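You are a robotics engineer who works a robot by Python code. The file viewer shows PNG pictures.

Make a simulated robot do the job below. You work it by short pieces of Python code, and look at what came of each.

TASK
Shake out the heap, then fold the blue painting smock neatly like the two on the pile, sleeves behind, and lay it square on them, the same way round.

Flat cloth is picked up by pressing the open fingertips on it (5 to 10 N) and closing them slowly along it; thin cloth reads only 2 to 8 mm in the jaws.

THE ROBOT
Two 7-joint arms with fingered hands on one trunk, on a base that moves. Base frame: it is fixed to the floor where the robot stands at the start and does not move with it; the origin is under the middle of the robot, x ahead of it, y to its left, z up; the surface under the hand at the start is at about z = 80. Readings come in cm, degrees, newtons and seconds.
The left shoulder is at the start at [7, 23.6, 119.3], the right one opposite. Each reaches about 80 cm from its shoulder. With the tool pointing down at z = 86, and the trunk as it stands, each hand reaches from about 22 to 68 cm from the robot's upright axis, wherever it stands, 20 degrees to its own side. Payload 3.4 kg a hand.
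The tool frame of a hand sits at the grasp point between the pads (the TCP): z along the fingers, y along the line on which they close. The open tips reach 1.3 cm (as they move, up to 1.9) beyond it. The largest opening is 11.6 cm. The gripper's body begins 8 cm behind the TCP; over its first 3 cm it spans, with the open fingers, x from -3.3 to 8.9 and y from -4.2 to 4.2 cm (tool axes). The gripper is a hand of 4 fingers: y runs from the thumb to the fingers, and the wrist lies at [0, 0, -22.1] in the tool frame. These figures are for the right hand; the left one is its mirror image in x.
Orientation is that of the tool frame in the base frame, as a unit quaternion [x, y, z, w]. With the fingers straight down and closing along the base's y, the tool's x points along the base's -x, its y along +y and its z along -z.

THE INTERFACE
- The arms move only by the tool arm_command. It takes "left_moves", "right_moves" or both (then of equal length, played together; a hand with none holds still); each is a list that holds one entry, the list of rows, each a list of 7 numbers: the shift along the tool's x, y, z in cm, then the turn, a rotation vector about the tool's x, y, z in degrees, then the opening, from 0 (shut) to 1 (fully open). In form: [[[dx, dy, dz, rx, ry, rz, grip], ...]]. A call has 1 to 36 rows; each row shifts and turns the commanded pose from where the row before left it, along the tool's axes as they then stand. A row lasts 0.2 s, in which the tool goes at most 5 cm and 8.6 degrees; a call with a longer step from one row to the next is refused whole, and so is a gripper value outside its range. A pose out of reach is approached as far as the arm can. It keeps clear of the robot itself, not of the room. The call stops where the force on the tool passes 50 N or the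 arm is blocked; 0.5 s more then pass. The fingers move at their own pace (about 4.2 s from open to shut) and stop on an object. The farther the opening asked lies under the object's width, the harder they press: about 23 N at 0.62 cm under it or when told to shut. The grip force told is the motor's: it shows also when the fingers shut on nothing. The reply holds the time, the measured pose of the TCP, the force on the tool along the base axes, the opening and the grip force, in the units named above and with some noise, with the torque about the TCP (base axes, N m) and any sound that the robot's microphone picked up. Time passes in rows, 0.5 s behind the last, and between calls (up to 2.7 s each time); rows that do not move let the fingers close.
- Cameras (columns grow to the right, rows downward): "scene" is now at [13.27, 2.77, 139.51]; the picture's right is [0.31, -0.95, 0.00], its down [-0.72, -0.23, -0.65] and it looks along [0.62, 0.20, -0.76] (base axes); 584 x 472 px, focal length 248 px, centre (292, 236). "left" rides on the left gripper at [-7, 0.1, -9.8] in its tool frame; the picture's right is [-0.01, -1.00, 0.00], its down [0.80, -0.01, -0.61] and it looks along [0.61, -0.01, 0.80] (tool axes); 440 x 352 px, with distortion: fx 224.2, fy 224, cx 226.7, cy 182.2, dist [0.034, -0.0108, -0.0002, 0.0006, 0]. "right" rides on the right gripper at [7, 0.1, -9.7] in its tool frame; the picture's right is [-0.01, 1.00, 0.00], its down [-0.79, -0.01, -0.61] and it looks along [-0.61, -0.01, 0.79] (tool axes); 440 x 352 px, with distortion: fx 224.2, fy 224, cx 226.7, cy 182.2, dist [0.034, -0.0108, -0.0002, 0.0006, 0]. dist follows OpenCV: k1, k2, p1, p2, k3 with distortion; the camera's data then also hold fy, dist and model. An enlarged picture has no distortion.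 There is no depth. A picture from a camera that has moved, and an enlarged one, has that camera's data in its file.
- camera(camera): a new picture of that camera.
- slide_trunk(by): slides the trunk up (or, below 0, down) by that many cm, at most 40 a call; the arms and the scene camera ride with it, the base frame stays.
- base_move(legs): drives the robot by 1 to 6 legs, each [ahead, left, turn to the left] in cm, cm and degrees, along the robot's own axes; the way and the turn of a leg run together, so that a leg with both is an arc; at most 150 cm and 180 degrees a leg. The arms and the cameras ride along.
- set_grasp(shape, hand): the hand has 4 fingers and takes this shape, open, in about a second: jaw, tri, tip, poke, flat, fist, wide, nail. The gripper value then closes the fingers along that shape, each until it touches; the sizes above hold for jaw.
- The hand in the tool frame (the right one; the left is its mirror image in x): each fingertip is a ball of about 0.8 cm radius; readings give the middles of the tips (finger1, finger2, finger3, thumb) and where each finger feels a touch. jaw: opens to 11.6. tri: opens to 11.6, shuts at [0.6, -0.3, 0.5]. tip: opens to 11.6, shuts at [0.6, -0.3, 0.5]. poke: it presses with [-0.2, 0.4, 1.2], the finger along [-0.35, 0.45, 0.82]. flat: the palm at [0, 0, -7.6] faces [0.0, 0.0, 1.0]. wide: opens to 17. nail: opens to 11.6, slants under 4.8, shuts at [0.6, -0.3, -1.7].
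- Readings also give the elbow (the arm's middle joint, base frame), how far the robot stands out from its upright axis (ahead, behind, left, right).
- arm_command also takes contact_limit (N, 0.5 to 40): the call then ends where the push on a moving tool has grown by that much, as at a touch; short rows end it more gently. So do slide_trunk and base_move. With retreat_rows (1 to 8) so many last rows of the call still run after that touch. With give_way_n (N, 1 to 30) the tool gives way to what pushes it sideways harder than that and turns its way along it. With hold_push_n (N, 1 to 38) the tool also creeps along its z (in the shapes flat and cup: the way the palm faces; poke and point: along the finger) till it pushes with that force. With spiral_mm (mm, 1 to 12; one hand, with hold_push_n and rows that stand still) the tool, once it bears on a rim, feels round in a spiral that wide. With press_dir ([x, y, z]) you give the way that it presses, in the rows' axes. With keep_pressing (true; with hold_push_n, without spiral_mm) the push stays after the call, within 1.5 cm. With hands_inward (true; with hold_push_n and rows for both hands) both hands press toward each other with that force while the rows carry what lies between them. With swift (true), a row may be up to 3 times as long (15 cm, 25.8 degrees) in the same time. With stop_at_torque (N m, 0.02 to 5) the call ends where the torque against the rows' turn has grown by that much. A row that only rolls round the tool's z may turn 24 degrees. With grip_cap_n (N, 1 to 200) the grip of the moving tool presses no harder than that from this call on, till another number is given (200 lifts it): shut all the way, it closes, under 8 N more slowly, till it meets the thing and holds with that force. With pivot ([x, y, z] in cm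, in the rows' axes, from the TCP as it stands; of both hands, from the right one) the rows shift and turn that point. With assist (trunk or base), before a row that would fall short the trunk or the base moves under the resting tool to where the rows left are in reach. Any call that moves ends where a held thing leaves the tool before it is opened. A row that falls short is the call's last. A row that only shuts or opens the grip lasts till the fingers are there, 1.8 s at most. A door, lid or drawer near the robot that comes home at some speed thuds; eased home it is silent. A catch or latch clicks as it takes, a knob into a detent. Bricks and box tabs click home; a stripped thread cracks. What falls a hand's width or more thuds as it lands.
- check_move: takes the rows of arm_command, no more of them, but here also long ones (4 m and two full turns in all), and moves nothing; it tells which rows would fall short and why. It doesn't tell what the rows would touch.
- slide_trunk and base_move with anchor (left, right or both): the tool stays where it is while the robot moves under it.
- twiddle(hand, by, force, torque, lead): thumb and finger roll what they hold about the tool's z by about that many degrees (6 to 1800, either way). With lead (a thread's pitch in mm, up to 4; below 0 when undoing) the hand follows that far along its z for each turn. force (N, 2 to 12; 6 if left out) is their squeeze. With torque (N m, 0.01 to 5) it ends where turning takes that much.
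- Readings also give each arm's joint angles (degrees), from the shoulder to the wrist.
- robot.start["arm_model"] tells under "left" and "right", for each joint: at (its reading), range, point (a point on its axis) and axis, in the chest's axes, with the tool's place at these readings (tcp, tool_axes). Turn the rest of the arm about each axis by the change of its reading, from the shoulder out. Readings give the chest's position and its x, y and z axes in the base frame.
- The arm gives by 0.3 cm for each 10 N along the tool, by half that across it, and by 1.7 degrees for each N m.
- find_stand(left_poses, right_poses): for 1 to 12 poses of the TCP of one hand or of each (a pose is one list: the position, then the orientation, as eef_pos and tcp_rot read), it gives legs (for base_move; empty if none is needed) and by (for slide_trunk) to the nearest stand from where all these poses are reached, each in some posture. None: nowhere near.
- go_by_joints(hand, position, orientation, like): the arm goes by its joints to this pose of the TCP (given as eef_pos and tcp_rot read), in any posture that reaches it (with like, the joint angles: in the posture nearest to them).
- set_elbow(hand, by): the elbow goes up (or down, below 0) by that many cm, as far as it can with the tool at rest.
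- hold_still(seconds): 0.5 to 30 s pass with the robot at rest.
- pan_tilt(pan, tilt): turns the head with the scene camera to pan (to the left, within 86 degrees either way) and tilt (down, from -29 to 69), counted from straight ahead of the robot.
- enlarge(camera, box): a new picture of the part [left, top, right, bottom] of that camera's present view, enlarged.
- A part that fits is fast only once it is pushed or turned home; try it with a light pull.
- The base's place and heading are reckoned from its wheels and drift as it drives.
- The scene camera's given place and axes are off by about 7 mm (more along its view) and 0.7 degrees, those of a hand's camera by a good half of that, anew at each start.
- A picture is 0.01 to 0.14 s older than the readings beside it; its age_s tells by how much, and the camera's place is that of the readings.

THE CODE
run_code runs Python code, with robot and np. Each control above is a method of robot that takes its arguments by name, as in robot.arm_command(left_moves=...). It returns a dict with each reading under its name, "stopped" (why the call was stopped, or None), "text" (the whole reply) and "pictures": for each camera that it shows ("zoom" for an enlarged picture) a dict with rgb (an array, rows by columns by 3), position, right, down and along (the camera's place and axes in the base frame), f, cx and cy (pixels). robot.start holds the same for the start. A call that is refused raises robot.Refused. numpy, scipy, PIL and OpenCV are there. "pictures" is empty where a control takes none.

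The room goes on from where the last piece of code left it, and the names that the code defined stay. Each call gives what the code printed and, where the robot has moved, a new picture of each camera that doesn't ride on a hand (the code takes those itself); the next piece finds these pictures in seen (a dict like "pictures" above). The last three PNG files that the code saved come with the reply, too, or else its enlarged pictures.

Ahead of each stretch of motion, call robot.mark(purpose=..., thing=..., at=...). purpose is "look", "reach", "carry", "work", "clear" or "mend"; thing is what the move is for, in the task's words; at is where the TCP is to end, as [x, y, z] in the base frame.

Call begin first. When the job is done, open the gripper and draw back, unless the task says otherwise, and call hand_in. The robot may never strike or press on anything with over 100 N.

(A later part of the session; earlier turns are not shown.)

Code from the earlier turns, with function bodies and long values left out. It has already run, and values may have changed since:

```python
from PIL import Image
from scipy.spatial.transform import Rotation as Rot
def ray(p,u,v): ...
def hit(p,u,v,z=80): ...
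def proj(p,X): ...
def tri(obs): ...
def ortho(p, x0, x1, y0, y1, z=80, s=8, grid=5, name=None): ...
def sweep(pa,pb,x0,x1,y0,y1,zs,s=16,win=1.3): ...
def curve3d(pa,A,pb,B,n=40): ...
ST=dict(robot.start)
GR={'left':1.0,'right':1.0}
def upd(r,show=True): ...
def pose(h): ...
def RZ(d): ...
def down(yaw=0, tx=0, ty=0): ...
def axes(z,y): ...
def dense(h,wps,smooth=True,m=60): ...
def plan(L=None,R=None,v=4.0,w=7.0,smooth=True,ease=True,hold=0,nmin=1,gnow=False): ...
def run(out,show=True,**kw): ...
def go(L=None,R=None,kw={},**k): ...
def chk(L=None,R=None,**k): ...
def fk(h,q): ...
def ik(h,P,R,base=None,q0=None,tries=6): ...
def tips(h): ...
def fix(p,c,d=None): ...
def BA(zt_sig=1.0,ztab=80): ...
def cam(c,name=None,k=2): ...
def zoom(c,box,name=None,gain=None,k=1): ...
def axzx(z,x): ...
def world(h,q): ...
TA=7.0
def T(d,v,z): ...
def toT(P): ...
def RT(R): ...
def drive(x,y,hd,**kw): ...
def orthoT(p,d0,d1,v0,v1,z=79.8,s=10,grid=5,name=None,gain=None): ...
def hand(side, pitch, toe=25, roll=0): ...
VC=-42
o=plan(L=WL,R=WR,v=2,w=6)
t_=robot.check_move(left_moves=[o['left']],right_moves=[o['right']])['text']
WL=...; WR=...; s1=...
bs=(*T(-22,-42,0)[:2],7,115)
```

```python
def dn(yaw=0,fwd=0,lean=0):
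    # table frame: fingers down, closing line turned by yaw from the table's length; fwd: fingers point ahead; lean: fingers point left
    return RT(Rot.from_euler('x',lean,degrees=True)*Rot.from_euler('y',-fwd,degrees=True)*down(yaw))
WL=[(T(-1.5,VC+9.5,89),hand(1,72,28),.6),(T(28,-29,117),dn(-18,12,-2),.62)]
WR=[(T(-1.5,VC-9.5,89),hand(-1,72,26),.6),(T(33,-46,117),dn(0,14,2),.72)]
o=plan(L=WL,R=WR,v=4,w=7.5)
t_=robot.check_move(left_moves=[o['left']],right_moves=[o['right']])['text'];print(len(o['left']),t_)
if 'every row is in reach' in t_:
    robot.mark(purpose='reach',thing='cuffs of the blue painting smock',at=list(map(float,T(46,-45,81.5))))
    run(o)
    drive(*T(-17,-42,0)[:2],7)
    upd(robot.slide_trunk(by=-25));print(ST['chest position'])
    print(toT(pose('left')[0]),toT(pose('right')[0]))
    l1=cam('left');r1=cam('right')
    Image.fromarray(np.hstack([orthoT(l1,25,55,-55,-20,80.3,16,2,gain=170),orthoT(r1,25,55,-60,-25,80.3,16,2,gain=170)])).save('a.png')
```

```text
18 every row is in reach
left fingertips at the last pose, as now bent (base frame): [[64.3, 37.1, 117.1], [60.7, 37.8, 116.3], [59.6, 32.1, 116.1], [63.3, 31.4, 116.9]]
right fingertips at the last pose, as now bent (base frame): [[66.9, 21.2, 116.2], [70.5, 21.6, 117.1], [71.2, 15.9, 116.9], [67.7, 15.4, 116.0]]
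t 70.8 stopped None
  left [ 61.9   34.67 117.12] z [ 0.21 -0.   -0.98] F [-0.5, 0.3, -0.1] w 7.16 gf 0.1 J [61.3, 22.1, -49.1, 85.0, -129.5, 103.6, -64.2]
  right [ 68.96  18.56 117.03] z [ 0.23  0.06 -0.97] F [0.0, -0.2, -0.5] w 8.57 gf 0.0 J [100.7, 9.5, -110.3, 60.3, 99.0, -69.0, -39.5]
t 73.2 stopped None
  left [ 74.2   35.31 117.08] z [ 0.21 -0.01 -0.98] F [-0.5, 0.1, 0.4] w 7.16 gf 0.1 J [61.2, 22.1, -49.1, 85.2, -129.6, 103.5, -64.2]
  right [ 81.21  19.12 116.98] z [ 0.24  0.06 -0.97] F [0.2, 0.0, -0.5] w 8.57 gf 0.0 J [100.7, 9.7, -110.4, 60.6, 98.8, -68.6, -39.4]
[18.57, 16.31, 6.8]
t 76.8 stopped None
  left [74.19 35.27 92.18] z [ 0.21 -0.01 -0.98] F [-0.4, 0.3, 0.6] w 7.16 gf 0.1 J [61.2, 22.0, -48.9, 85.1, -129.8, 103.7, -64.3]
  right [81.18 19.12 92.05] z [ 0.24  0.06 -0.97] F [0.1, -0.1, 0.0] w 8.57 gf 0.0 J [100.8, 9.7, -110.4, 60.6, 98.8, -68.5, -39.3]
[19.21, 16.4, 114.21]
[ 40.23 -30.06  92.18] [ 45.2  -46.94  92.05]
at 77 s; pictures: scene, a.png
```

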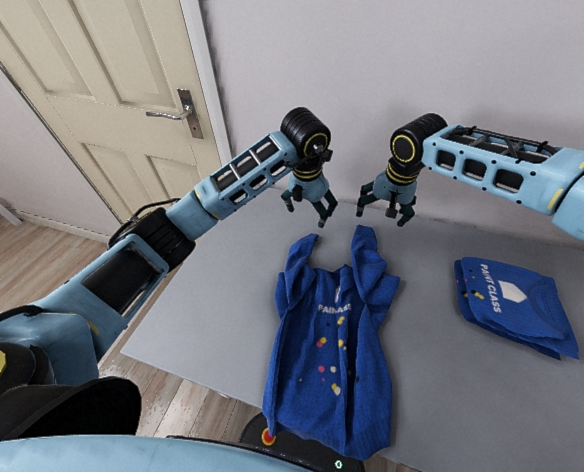

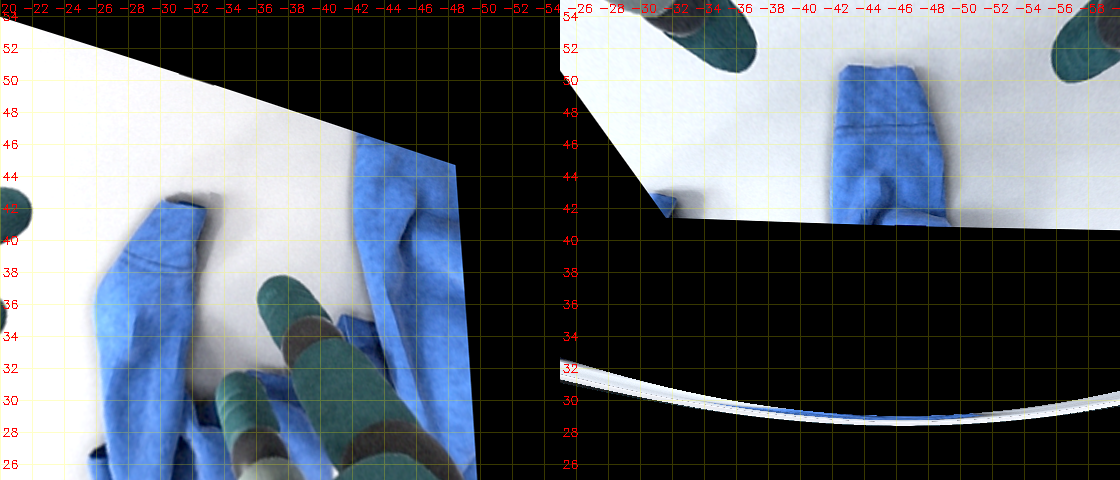

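```python
RLg,RRg=dn(-18,9,0),dn(0,11,0)
WL=[(T(39.3,-29.7,82.3),RLg,.6)];WR=[(T(46.8,-45.3,82.4),RRg,.66)]
o=plan(L=WL,R=WR,v=3,w=5)
t_=robot.check_move(left_moves=[o['left']],right_moves=[o['right']])['text'];print(len(o['left']),t_)
if 'every row is in reach' in t_:
    run(o)
    r=run({'left':[[0,0,0,0,0,0,.6]]*4,'right':[[0,0,0,0,0,0,.66]]*4},hold_push_n=4);print(r['text'])
    print(toT(tips('left')),toT(tips('right')))
    Image.fromarray(np.hstack([cam('left')['rgb'],cam('right')['rgb']])).save('b.png')
```

```text
6 every row is in reach
left fingertips at the last pose, as now bent (base frame): [[75.9, 39.4, 82.2], [72.2, 40.1, 81.6], [70.6, 31.6, 81.2], [74.3, 30.9, 81.8]]
right fingertips at the last pose, as now bent (base frame): [[80.2, 25.5, 81.5], [83.9, 26.0, 82.2], [85.1, 16.3, 82.2], [81.5, 15.8, 81.5]]
t 78.6 stopped None
  left [73.2  35.6  82.16] z [ 0.15  0.02 -0.99] F [-0.4, 0.6, 0.4] w 6.98 gf 0.0 J [54.1, 22.3, -54.8, 80.2, -132.8, 94.4, -64.8]
  right [82.64 21.04 82.25] z [ 0.19  0.02 -0.98] F [0.3, -0.2, 0.0] w 7.85 gf 0.1 J [84.8, -6.4, -109.5, 29.9, 97.1, -67.2, -52.4]
t 79.8 stopped None
  left [73.22 35.62 81.86] z [ 0.15  0.02 -0.99] F [0.1, 0.1, 2.9] w 6.95 gf 0.2 J [53.9, 22.3, -54.9, 79.7, -132.8, 93.8, -65.0]
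  right [82.76 20.98 81.83] z [ 0.19  0.02 -0.98] F [0.6, 0.1, 1.5] w 7.85 gf 0.0 J [83.9, -7.3, -109.3, 27.7, 97.0, -67.0, -53.4]
clock: 79.8
left_eef_pos: [73.22, 35.62, 81.86]
left_tcp_rot: [0.096, 0.992, 0.015, 0.075]
left_force: [0.1, 0.1, 2.9]
left_mean force: [-0.15, 0.27, 1.12]
left_ft_torque: [-0.11, 0.05, 0.0]
left_gripper_width: 6.95
left_grip_force: 0.2
left_shape: jaw
left_fingertips: [[-1.85, 4.22, 0.46], [1.97, 4.16, 0.49], [1.88, -4.35, 0.5], [-1.94, -4.28, 0.42]]
left_touch: [-, -, [2.4, -4.72, 1.38], -]
left_joint angles: [53.9, 22.3, -54.9, 79.7, -132.8, 93.8, -65.0]
left_elbow: [44.0, 51.3, 100.1]
right_eef_pos: [82.76, 20.98, 81.83]
right_tcp_rot: [-0.059, 0.994, 0.006, 0.095]
right_force: [0.6, 0.1, 1.5]
right_mean force: [0.28, -0.26, 0.1]
right_ft_torque: [-0.08, 0.05, 0.01]
right_gripper_width: 7.85
right_grip_force: 0.0
right_shape: jaw
right_fingertips: [[1.93, 4.6, 0.52], [-1.86, 4.76, 0.51], [-2.0, -4.62, 0.52], [1.79, -4.73, 0.43]]
right_touch: [-, -, -, [2.33, -5.2, 1.3]]
right_joint angles: [83.9, -7.3, -109.3, 27.7, 97.0, -67.0, -53.4]
right_elbow: [54.2, 3.0, 110.4]
left joints allow a turn about the tool's z of: [110.0, -250.0]
right joints allow a turn about the tool's z of: [220.0, -110.0]
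trunk travel left (down, up): [-64.8, 29.2]
robot x, y, heading: [18.58, 16.31, 6.8]
stands out: [67.0, 26.0, 40.0, 29.0]
chest position: [19.16, 16.42, 114.22]
chest axes: [[0.993, 0.1182, -0.0032], [-0.1182, 0.993, -0.0005], [0.0031, 0.0009, 1.0]]
head pan, tilt: [17.8, 49.0]
[[ 42.41 -26.15  81.86]
 [ 38.81 -25.03  81.27]
 [ 36.28 -33.15  80.9 ]
 [ 39.88 -34.26  81.54]] [[ 45.21 -40.68  80.96]
 [ 48.93 -40.53  81.69]
 [ 49.04 -49.91  81.7 ]
 [ 45.3  -50.01  81.07]]
at 80 s; pictures: scene, b.png
```

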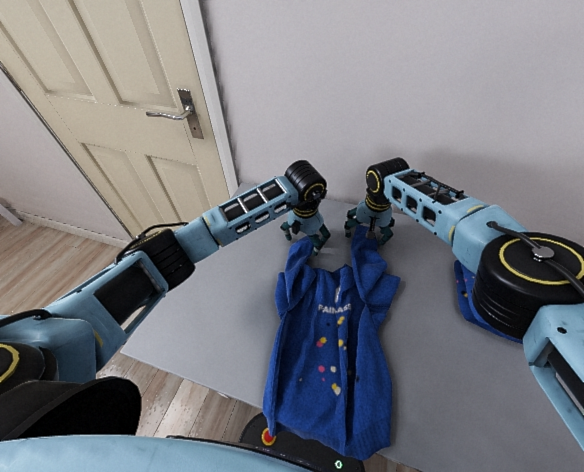

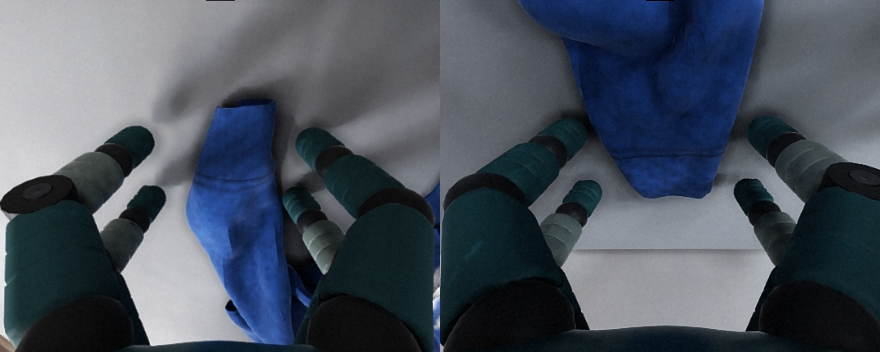

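```python
def pinch(hands=('left','right'),push=4,n=None):
    n=n or int(np.ceil(max(GR[h] for h in hands)*4.2/.2))+1
    r=run({h:[[0,0,0,0,0,0,float(g)] for g in np.linspace(GR[h],0,n)[1:]]+[[0,0,0,0,0,0,0.]] for h in hands},hold_push_n=push)
    for h in hands: print(h,ST[h+'_fingertips'],r.get(h+'_touch'))
    return r
def both(name='b.png',k=1.5,gain=170):
    global l1,r1
    l1=cam('left');r1=cam('right');im=np.hstack([l1['rgb'],r1['rgb']]);im=np.clip((im/gain)**0.7*255,0,255).astype(np.uint8)
    Image.fromarray(im).resize((int(im.shape[1]*k),int(im.shape[0]*k)),Image.LANCZOS).save(name)
pinch();both()
```

```text
t 90.7 stopped None
  left [73.29 35.58 81.61] z [ 0.15  0.02 -0.99] F [0.1, 0.2, 4.3] w 0.94 gf 22.9 J [54.0, 22.0, -55.2, 79.0, -132.8, 93.4, -65.2]
  right [82.81 20.98 81.72] z [ 0.19  0.02 -0.98] F [-0.1, -0.6, 4.3] w 1.22 gf 23.1 J [83.1, -8.6, -108.6, 24.9, 96.7, -67.4, -54.9]
left [[-1.88, 0.62, 0.19], [1.91, 0.94, 0.24], [1.87, -0.79, 0.31], [-1.91, -0.97, 0.26]] None
right [[1.85, 0.75, 0.2], [-1.9, 0.52, 0.06], [-1.87, -0.52, 0.15], [1.74, -1.06, 0.3]] [None, None, None, [2.36, -1.14, 1.23]]
at 91 s; pictures: scene, b.png
```

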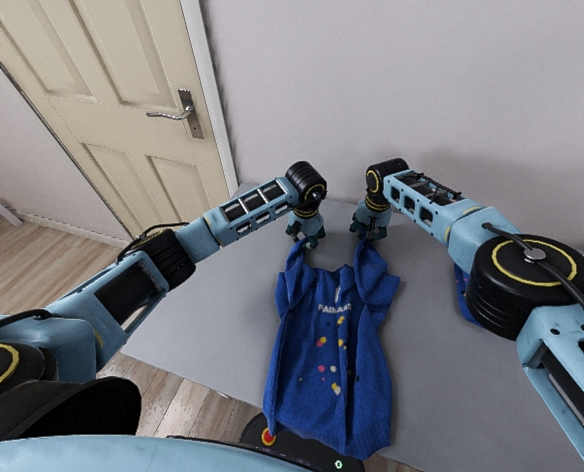

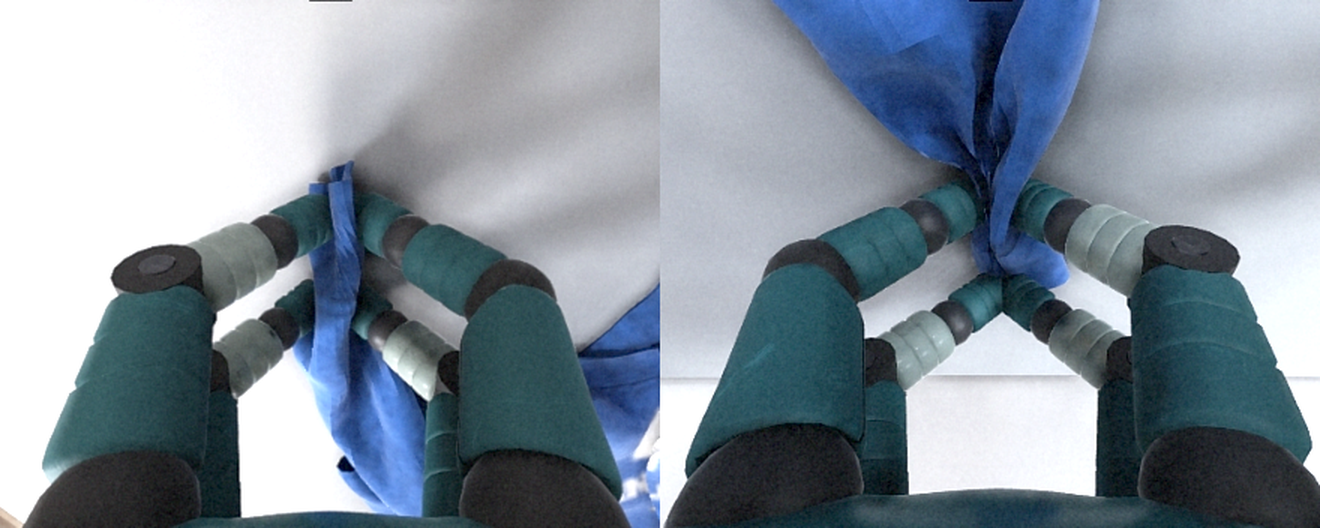

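```python
WL=[(T(36.5,-23,88),dn(10,8,0)),(T(27,-13.5,90),dn(55,4,0)),(T(18,-10,87),dn(85,0,0)),(T(14,-8.5,84),dn(100,0,0))]
WR=[(T(43,-52,91),dn(-20,10,0)),(T(32,-62.5,96),dn(-55,4,0)),(T(21,-68.5,91),dn(-85,0,0)),(T(16,-71.5,84.5),dn(-100,0,0))]
o=plan(L=WL,R=WR,v=2.5,w=6)
t_=robot.check_move(left_moves=[o['left']],right_moves=[o['right']])['text'];print(len(o['left']),t_)
if 'every row is in reach' in t_:
    robot.mark(purpose='work',thing='spread the sleeves of the blue painting smock',at=list(map(float,T(16,-71.5,84.5))))
    run(o)
    q=cam('scene');orthoT(q,-5,50,-85,0,80.5,13,5,'a.png',170);
```

```text
24 every row is in reach
left fingertips at the last pose, as now bent (base frame): [[44.4, 55.1, 83.5], [45.2, 51.3, 83.4], [46.8, 51.8, 83.4], [45.8, 55.5, 83.4]]
right fingertips at the last pose, as now bent (base frame): [[56.0, -7.1, 84.1], [55.5, -10.9, 84.2], [54.5, -10.9, 84.2], [54.1, -7.1, 84.0]]
t 96.2 stopped None
  left [45.51 53.4  83.76] z [ 0.  0. -1.] F [-1.1, -1.4, 0.2] w 0.94 gf 23.1 J [16.9, 99.6, -38.6, 136.2, -99.5, 68.5, 53.5]
  right [55.2  -9.01 84.33] z [ 0.  0. -1.] F [-2.9, 0.0, -0.5] w 0.94 gf 10.4 J [107.3, 84.5, -124.5, 134.8, 78.6, -76.4, 60.7]
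at 96 s; pictures: scene, a.png
```

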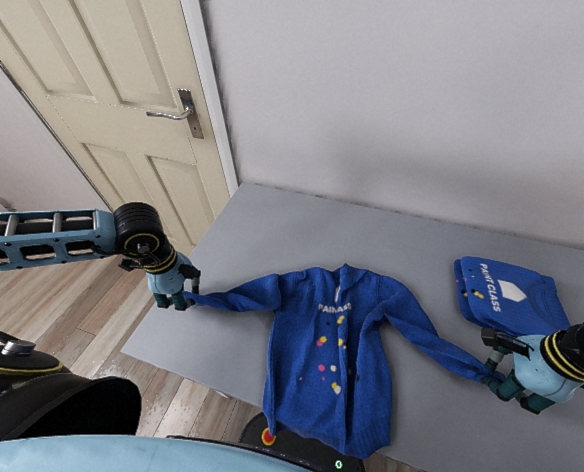

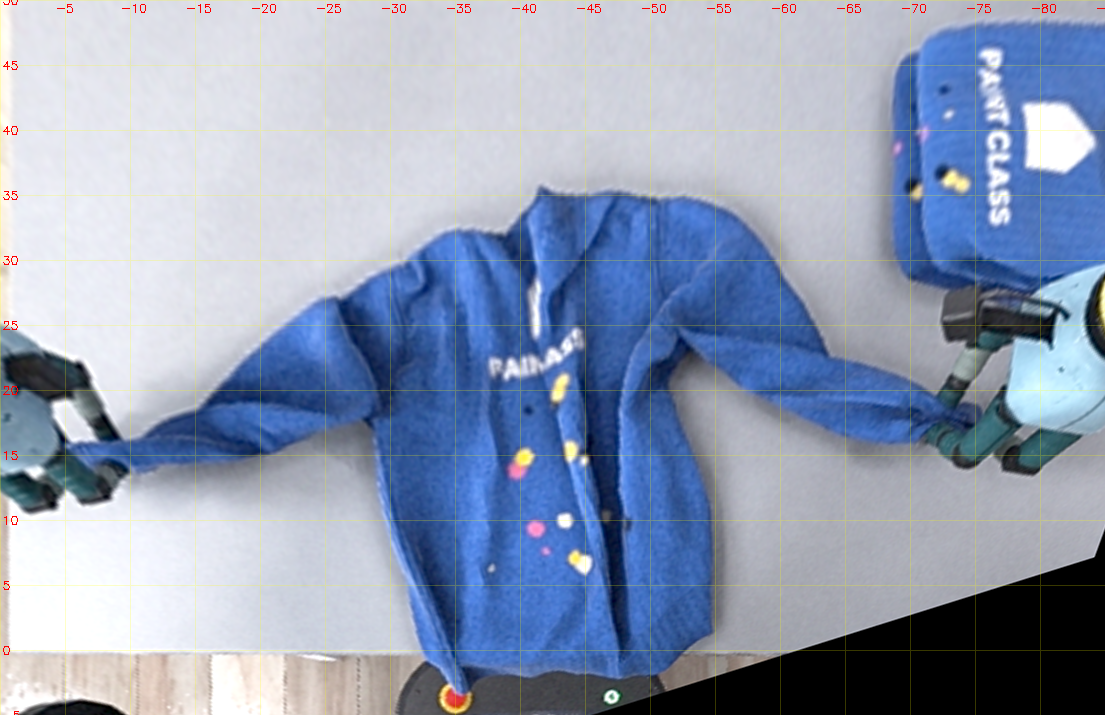

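```python
go(L=[(T(13,-5.5,82.8),dn(100))],R=[(T(15,-75,82.8),dn(-100))],v=1,w=5)
q=cam('scene');orthoT(q,-5,50,-85,0,80.5,13,5,'a.png',170);
s1=zoom('scene',[250,245,430,365],'b.png',170,2)
```

```text
t 98.4 stopped None
  left [44.14 56.33 82.83] z [ 0.  0. -1.] F [-1.5, -1.2, -0.1] w 0.94 gf 22.7 J [16.7, 106.8, -43.9, 134.5, -97.0, 60.0, 48.1]
  right [ 54.61 -12.41  82.79] z [-0. -0. -1.] F [-2.8, 0.1, -0.6] w 0.94 gf 10.0 J [105.2, 91.4, -125.0, 133.3, 76.0, -76.2, 53.4]
at 98 s; pictures: scene, a.png, b.png
```

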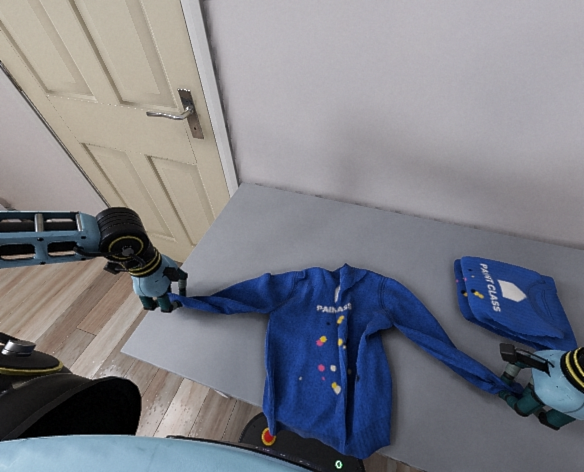

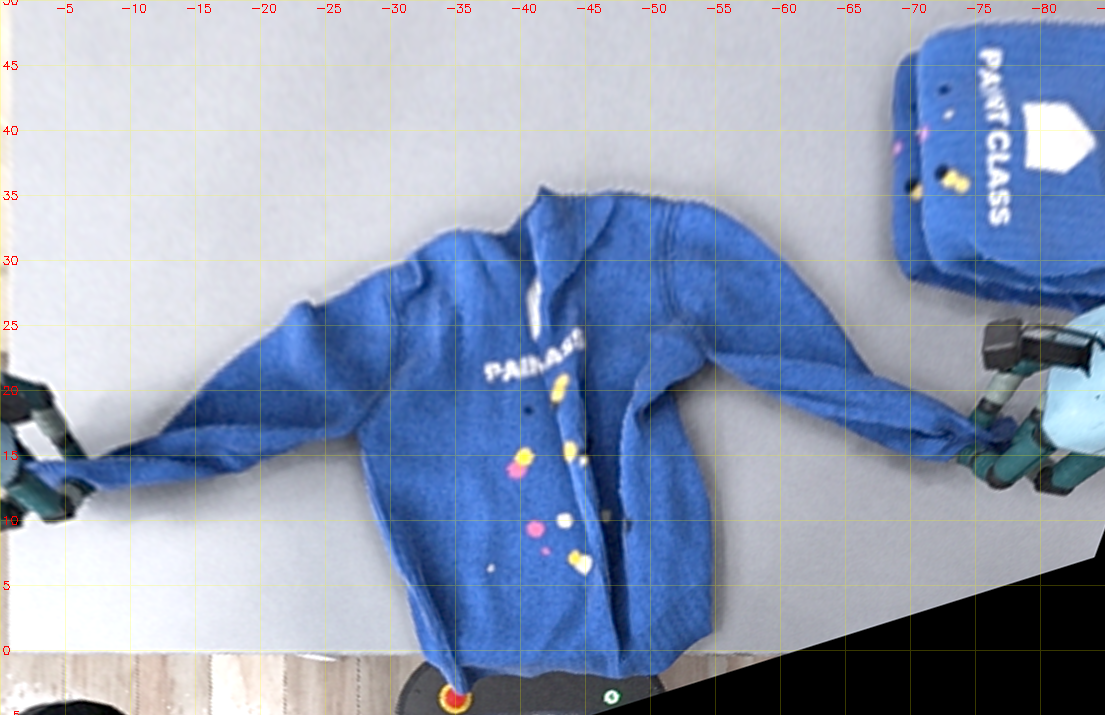

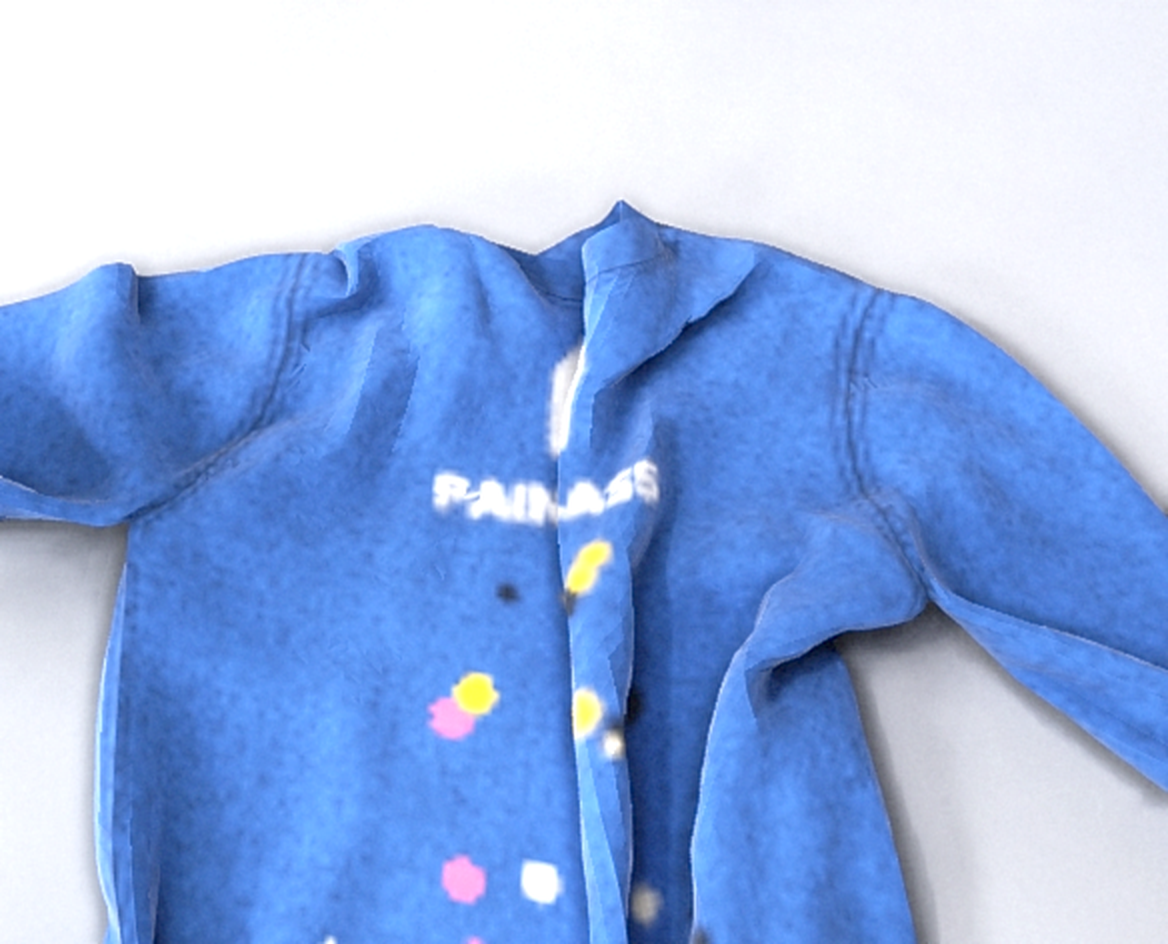

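```python
orthoT(s1,18,40,-60,-22,80.5,28,2,'a.png',170);
robot.mark(purpose='clear',thing='cuffs of the blue painting smock',at=list(map(float,T(15,-75,88))))
run({h:[[0,0,0,0,0,0,.3]] for h in('left','right')},show=False)
robot.mark(purpose='reach',thing='shoulders of the blue painting smock',at=list(map(float,T(32.8,-51.5,81.5))))
WL=[(T(13.5,-6,87.5),dn(100),.3),(T(22,-19,91),dn(106)),(T(28.2,-31,87),dn(112))]
WR=[(T(15.5,-74,88),dn(-100),.3),(T(24,-62,92),dn(-99)),(T(32.8,-51.5,87),dn(-98))]
o=plan(L=WL,R=WR,v=3.5,w=6)
t_=robot.check_move(left_moves=[o['left']],right_moves=[o['right']])['text'];print(len(o['left']),t_)
if 'every row is in reach' in t_:
    run(o);both()
    Image.fromarray(np.hstack([orthoT(l1,20,40,-42,-22,80.4,28,2,gain=170),orthoT(r1,24,44,-62,-42,80.4,28,2,gain=170)])).save('c.png')
```

```text
13 every row is in reach
left fingertips at the last pose, as now bent (base frame): [[59.2, 33.3, 86.5], [61.0, 30.0, 86.5], [65.6, 32.5, 86.5], [63.8, 35.8, 86.5]]
right fingertips at the last pose, as now bent (base frame): [[72.2, 14.8, 86.5], [72.0, 11.0, 86.5], [67.0, 11.2, 86.5], [67.1, 14.9, 86.5]]
t 102.7 stopped None
  left [62.39 32.95 87.02] z [ 0.  0. -1.] F [-1.7, -1.2, 0.4] w 3.46 gf 0.0 J [64.4, 34.7, -68.6, 104.0, -109.2, 100.5, 85.7]
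  right [69.58 13.05 86.99] z [ 0. -0. -1.] F [-3.2, -0.2, -0.2] w 3.35 gf 0.1 J [98.5, 26.3, -109.5, 89.0, 97.8, -74.5, 68.4]
at 103 s; pictures: scene, a.png, b.png, c.png
```

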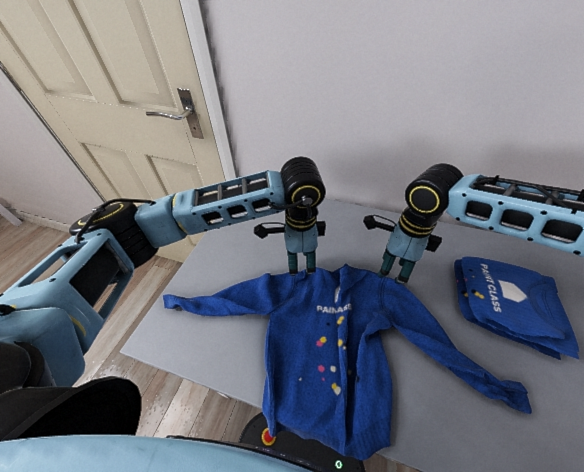

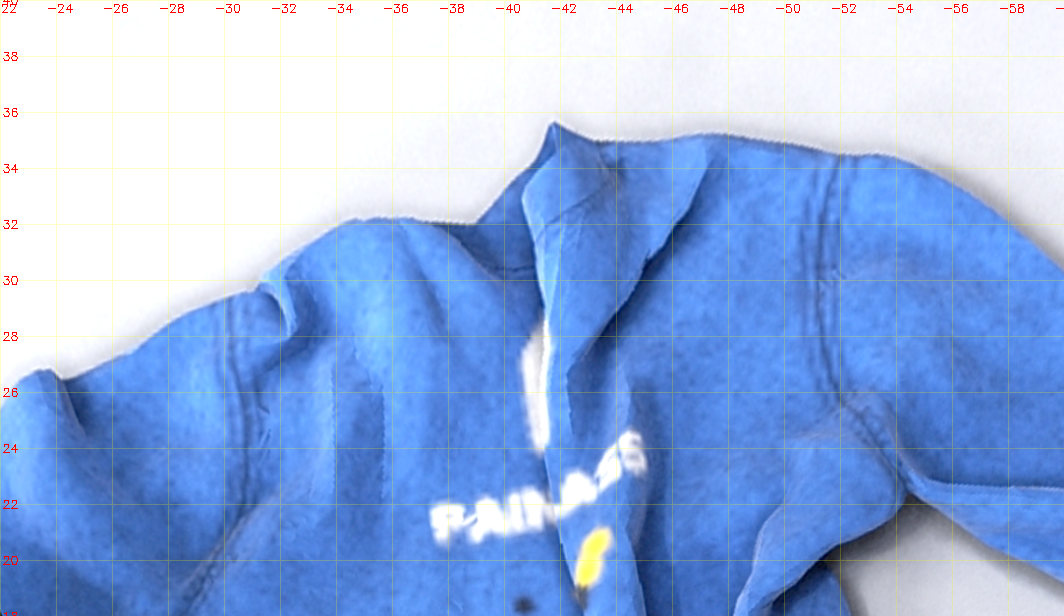

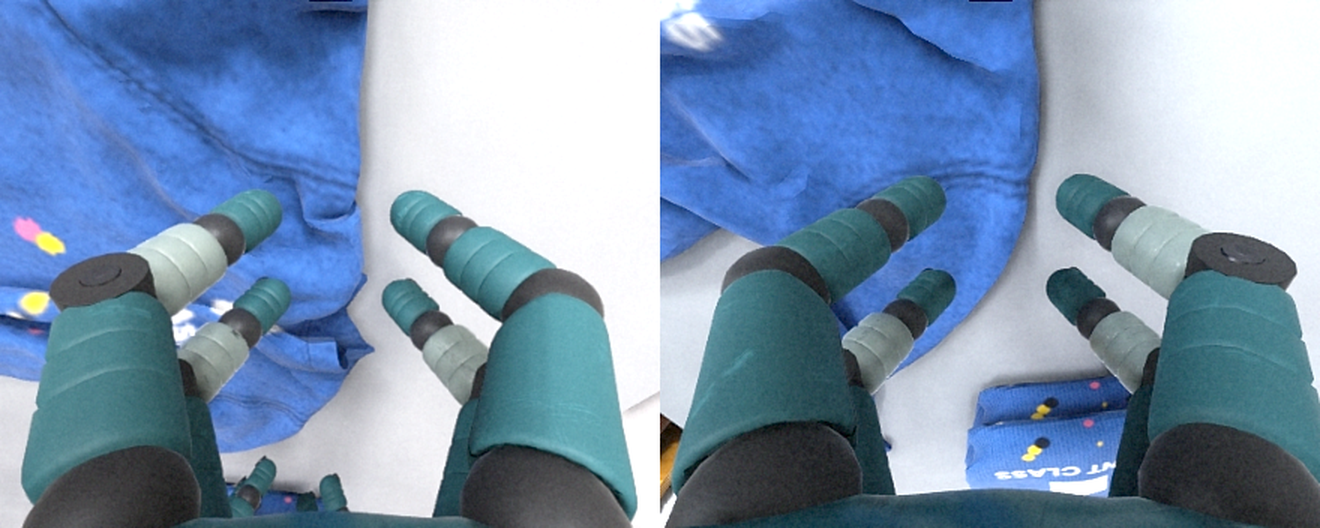

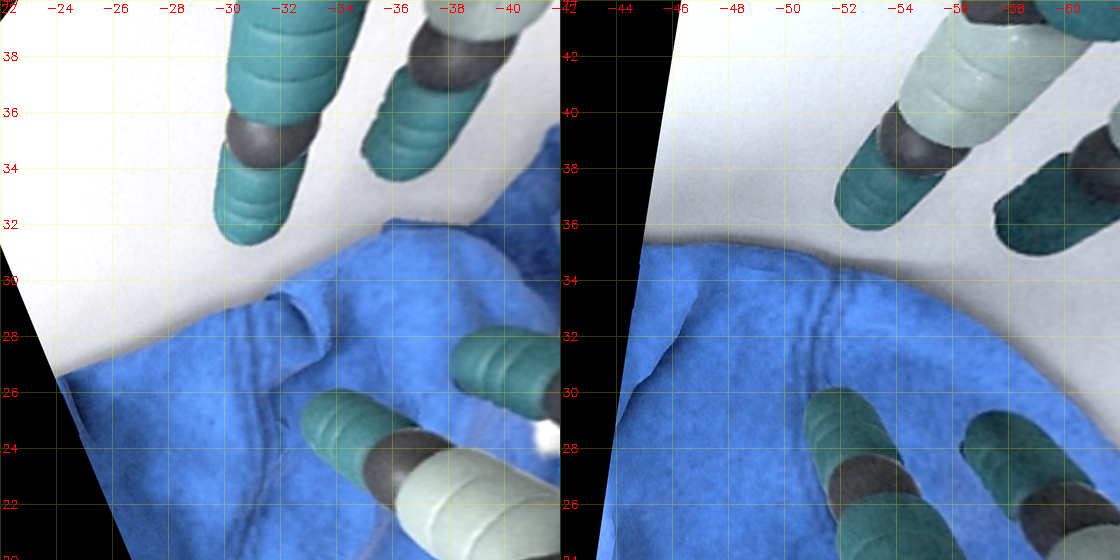

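```python
go(L=[(T(27.2,-29.5,81.7),dn(110))],R=[(T(32.6,-53.0,81.7),dn(-105))],v=2,w=5)
run({h:[[0,0,0,0,0,0,.3]]*3 for h in('left','right')},hold_push_n=6,show=False)
pinch(push=6,n=4);both()
```

```text
t 104.2 stopped None
  left [61.23 34.18 81.7 ] z [-0.   -0.01 -1.  ] F [-1.5, -1.4, 0.5] w 3.46 gf 0.0 J [58.9, 38.2, -71.6, 104.8, -113.5, 93.7, 82.1]
  right [69.44 11.56 81.69] z [-0.01  0.   -1.  ] F [-3.5, 0.0, 0.4] w 3.35 gf 0.0 J [93.9, 27.1, -113.1, 88.0, 94.6, -68.8, 74.1]
t 107.8 stopped None
  left [61.19 34.13 81.25] z [ 0.   -0.01 -1.  ] F [-1.3, -0.4, 5.1] w 1.3 gf 23.3 J [58.6, 38.0, -71.9, 104.2, -113.9, 93.1, 81.8]
  right [69.37 11.57 81.34] z [-0.  0. -1.] F [-4.2, -1.3, 7.0] w 1.33 gf 22.8 J [93.2, 27.0, -113.0, 87.5, 94.4, -68.5, 73.9]
left [[-1.89, 0.8, 0.06], [1.9, 0.92, 0.18], [1.78, -0.79, 0.08], [-1.86, -0.87, 0.22]] None
right [[1.91, 0.54, 0.09], [-1.83, 0.85, 0.15], [-1.86, -0.87, 0.15], [1.82, -0.99, 0.19]] None
at 109 s; pictures: scene, b.png
```

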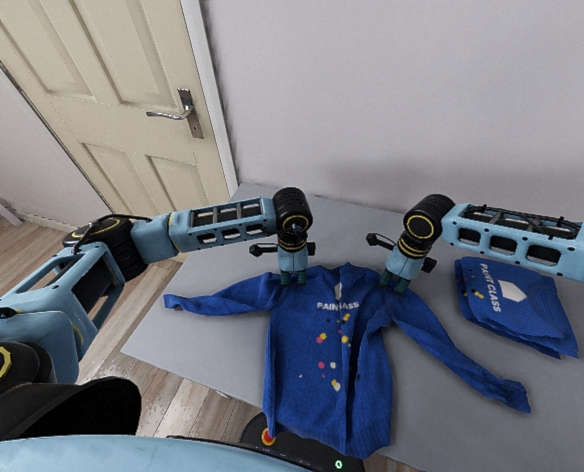

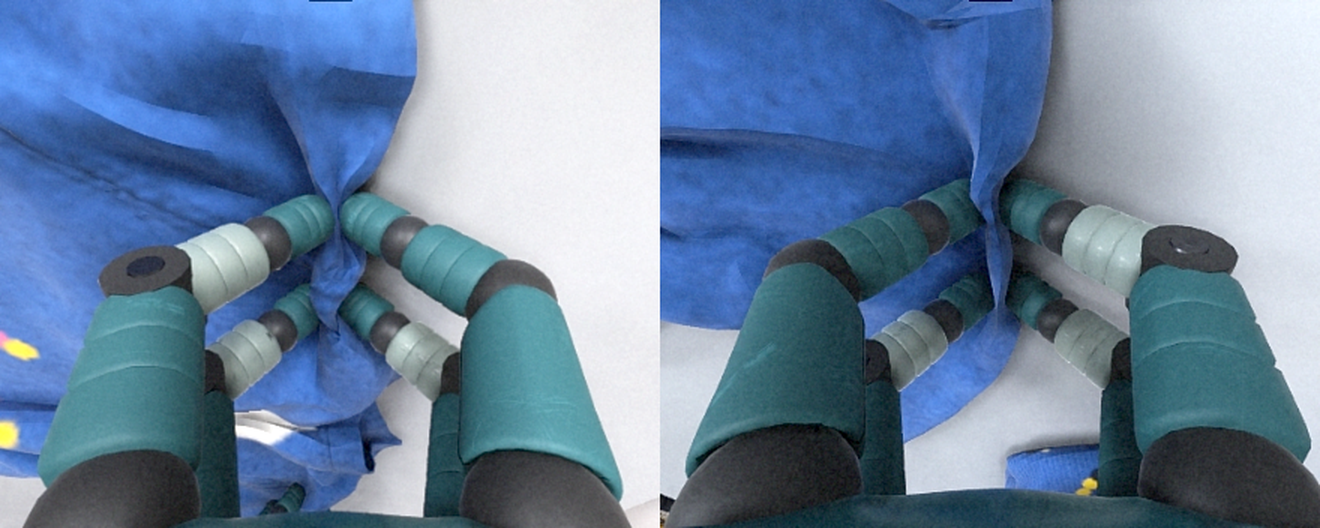

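```python
def sh(side,fwd,slope=8):
    # shoulder hold: closing line along the table's depth, fingers pointing ahead by fwd, slightly inward by slope
    return RT(Rot.from_euler('y',-fwd,degrees=True)*Rot.from_euler('x',-side*slope,degrees=True)*down(90*side))
WL=[(T(26.5,-29,92),dn(100,10,-3)),(T(28,-28.5,110),sh(1,35)),(T(33,-28,129),sh(1,58))]
WR=[(T(29.5,-53.8,92),dn(-98,10,3)),(T(28.5,-54.5,110),sh(-1,35)),(T(33,-55,129),sh(-1,58))]
o=plan(L=WL,R=WR,v=3,w=6)
t_=robot.check_move(left_moves=[o['left']],right_moves=[o['right']])['text'];print(len(o['left']),t_)
if 'every row is in reach' in t_:
    robot.mark(purpose='work',thing='shake out the blue painting smock',at=list(map(float,T(33,-41.5,129))))
    run(o)
    s1=zoom('scene',[200,20,500,330],'a.png',170,2)
```

```text
19 every row is in reach
left fingertips at the last pose, as now bent (base frame): [[66.6, 38.1, 127.9], [66.6, 34.3, 128.0], [67.5, 34.4, 129.5], [67.5, 38.2, 129.2]]
right fingertips at the last pose, as now bent (base frame): [[69.9, 11.7, 129.4], [71.0, 8.1, 129.2], [70.2, 8.0, 127.9], [69.2, 11.5, 128.0]]
t 113.0 stopped None
  left [ 66.94  36.26 128.83] z [ 0.85 -0.03 -0.53] F [-2.5, -0.4, -0.7] w 1.15 gf 22.6 J [103.1, 41.6, -50.5, 113.6, -113.5, 100.7, 57.0]
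  right [ 70.     9.84 128.81] z [ 0.82  0.23 -0.52] F [-3.4, 0.4, -2.4] w 1.19 gf 23.1 J [137.5, 47.7, -90.0, 113.2, 83.6, -78.5, 65.2]
at 114 s; pictures: scene, a.png
```

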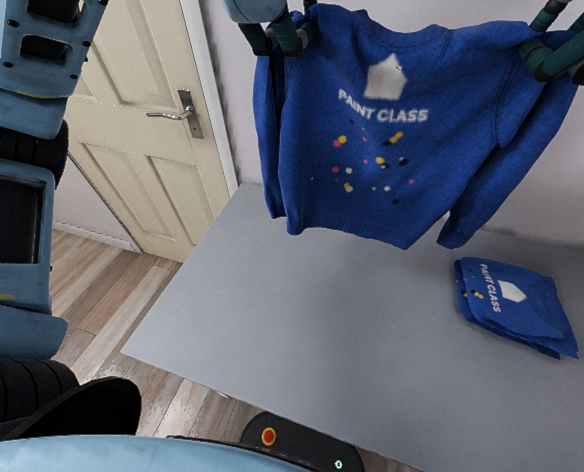

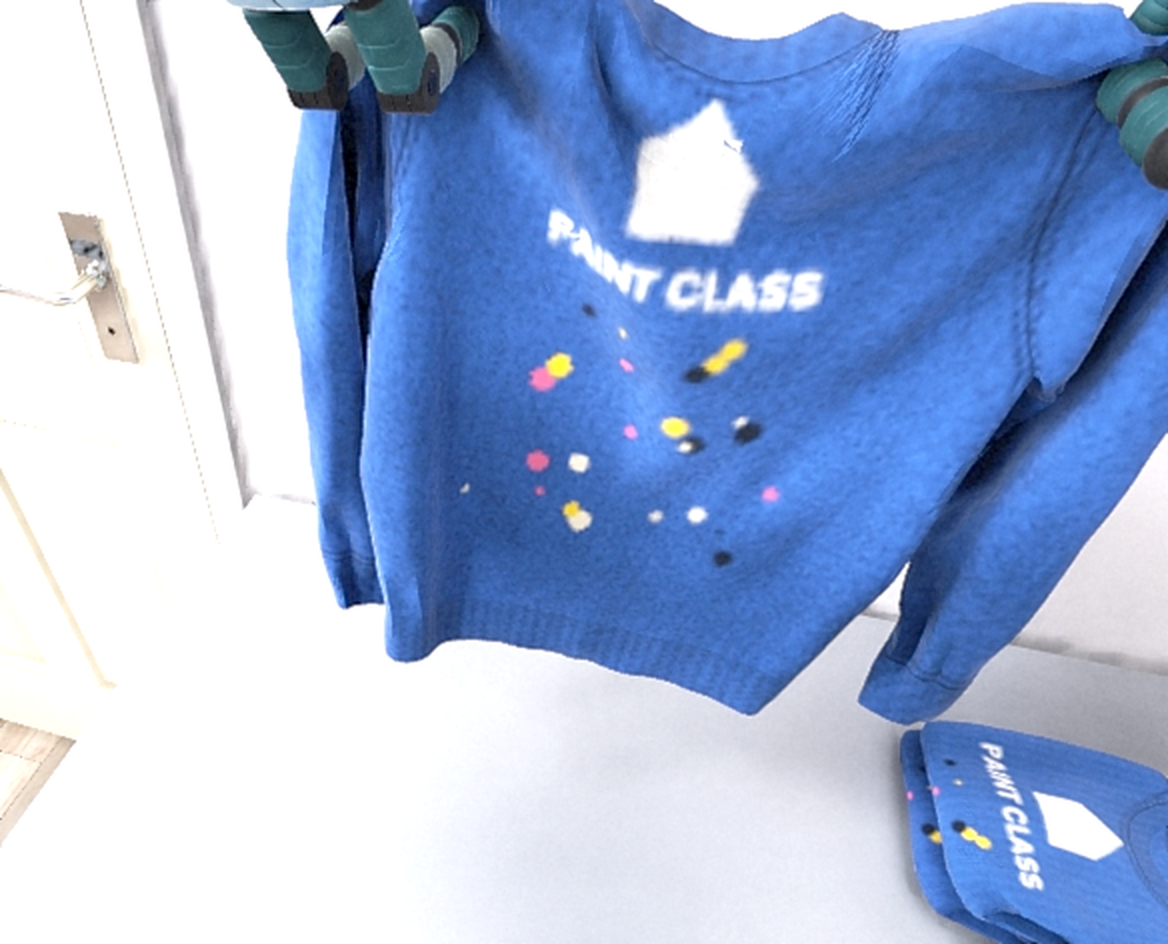

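```python
def wrows(h,steps,g=None):
    R=pose(h)[1];g=GR[h] if g is None else g
    return [[*map(float,R.inv().apply(RZ(TA).apply(s))),0,0,0,g] for s in steps]
def shake(side):
    return [(0,side*.5,1.5),(0,side*.5,3.5),(0,0,0),(-1.5,0,-10),(0,0,0),(1.5,0,10),(0,0,0),(-1.5,0,-10),(0,0,0),(1.5,0,10),(0,0,0),(-1,0,-8),(0,0,0),(0,0,0),(0,0,0),(0,0,0)]
o={'left':wrows('left',shake(1)),'right':wrows('right',shake(-1))}
run(o,swift=True)
print(toT(pose('left')[0]),toT(pose('right')[0]))
q=cam('scene','a.png',2);both()
```

```text
t 119.9 stopped None
  left [ 65.81  37.12 125.73] z [ 0.85 -0.03 -0.53] F [-2.5, -0.7, -0.3] w 1.12 gf 22.5 J [97.9, 46.6, -48.9, 121.5, -113.9, 99.3, 59.3]
  right [ 69.16   8.76 125.76] z [ 0.82  0.23 -0.52] F [-2.5, 1.3, -1.4] w 1.19 gf 23.2 J [136.9, 52.5, -91.9, 120.7, 81.5, -77.0, 68.2]
[ 32.13 -27.2  125.73] [ 32.   -55.76 125.76]
at 122 s; pictures: scene, a.png, b.png
```

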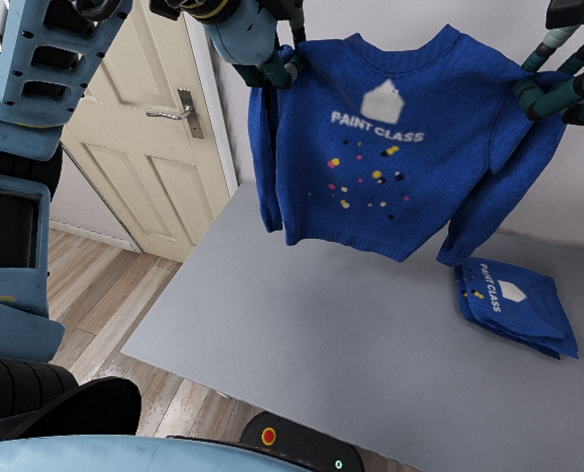

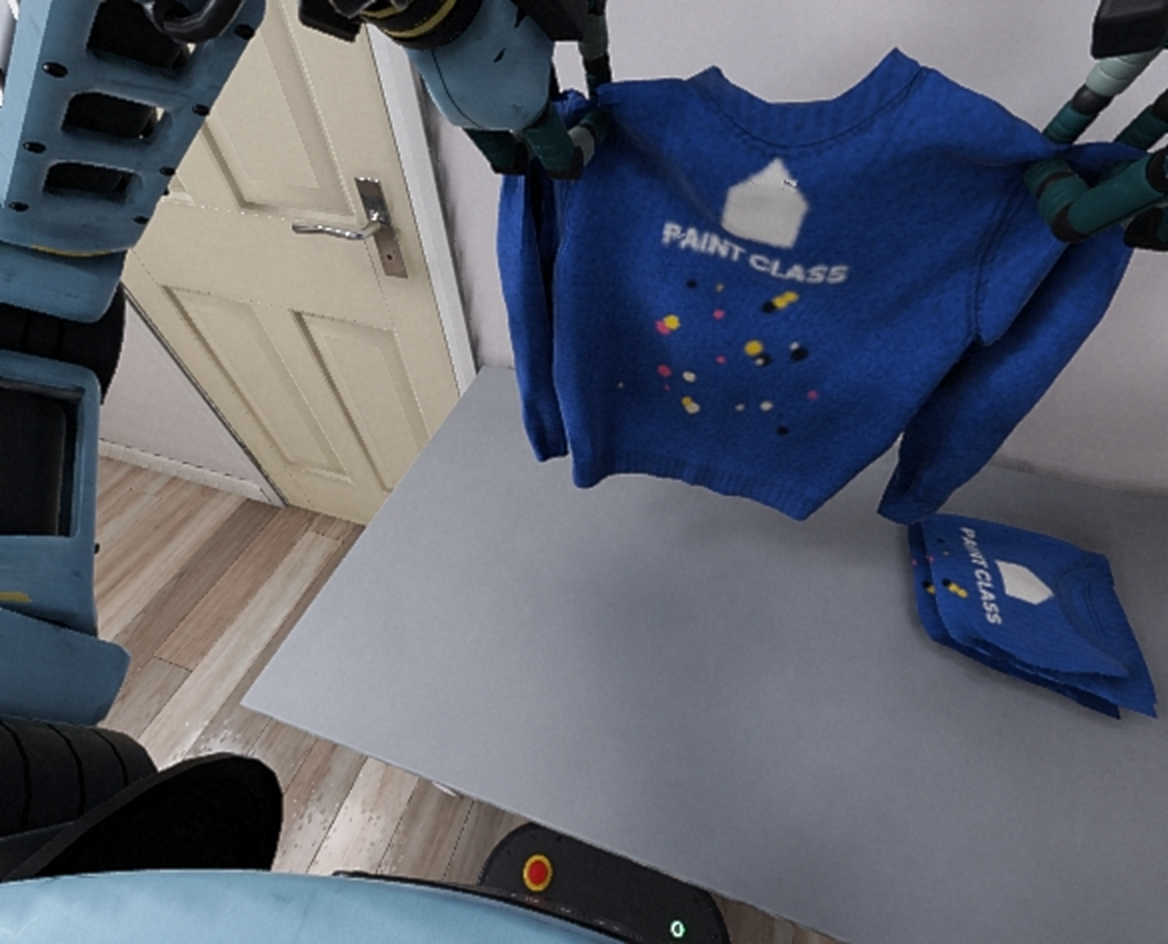

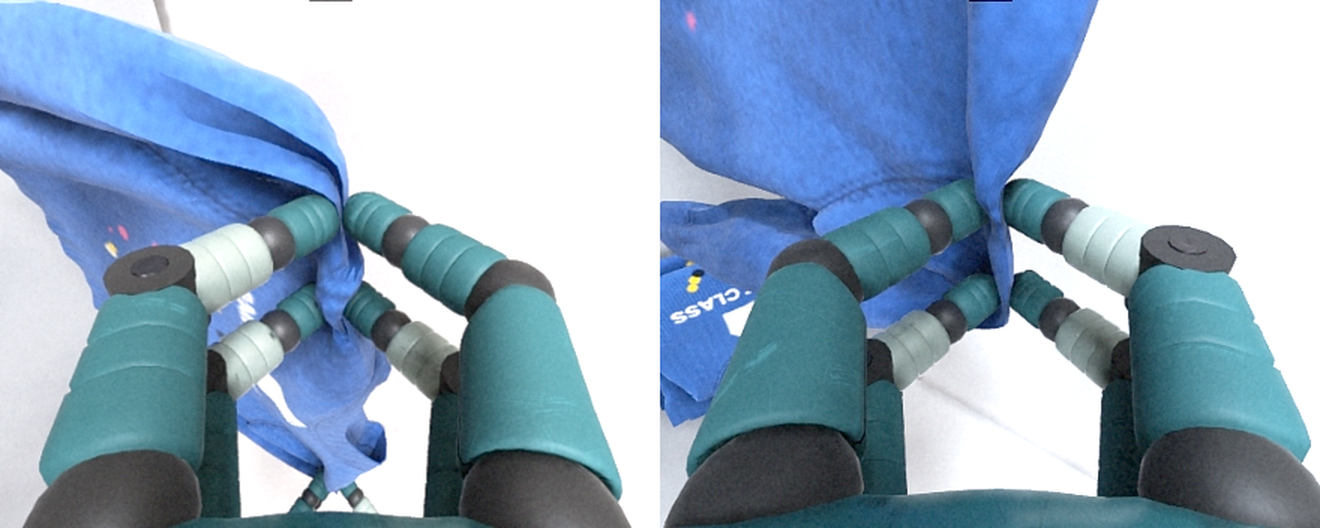

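```python
VC=-41.5;hw=14.3
path=[(44,122.5,58),(51,119,55),(45,113,48),(29,97.5,28),(15,85,8),(11.5,82.6,2)]
WL=[(T(d_,VC+hw,z_),sh(1,f,8 if z_>90 else 2)) for d_,z_,f in path];WR=[(T(d_,VC-hw,z_),sh(-1,f,8 if z_>90 else 2)) for d_,z_,f in path]
o=plan(L=WL,R=WR,v=2.5,w=6)
t_=robot.check_move(left_moves=[o['left']],right_moves=[o['right']])['text'];print(len(o['left']),t_)
if 'every row is in reach' in t_:
    robot.mark(purpose='work',thing='lay the blue painting smock face down',at=list(map(float,T(11.5,VC,82.6))))
    run(o)
    q=cam('scene');orthoT(q,0,55,-75,-10,80.4,16,5,'a.png',170);both()
```

```text
32 every row is in reach
left fingertips at the last pose, as now bent (base frame): [[44.3, 36.3, 82.5], [44.7, 32.5, 82.5], [46.3, 32.7, 82.4], [45.9, 36.5, 82.3]]
right fingertips at the last pose, as now bent (base frame): [[49.3, 8.0, 82.5], [50.0, 4.3, 82.2], [48.4, 4.1, 82.3], [47.7, 7.8, 82.4]]
t 132.5 stopped None
  left [45.27 34.56 82.68] z [ 0.04 -0.03 -1.  ] F [-0.7, -1.7, 0.3] w 1.08 gf 22.4 J [52.7, 58.3, -77.6, 143.2, -119.0, 91.0, 82.0]
  right [48.82  6.07 82.61] z [ 0.03  0.04 -1.  ] F [-2.6, 0.4, -0.5] w 1.15 gf 23.1 J [98.4, 50.0, -121.0, 142.0, 71.0, -69.0, 93.8]
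at 133 s; pictures: scene, a.png, b.png
```

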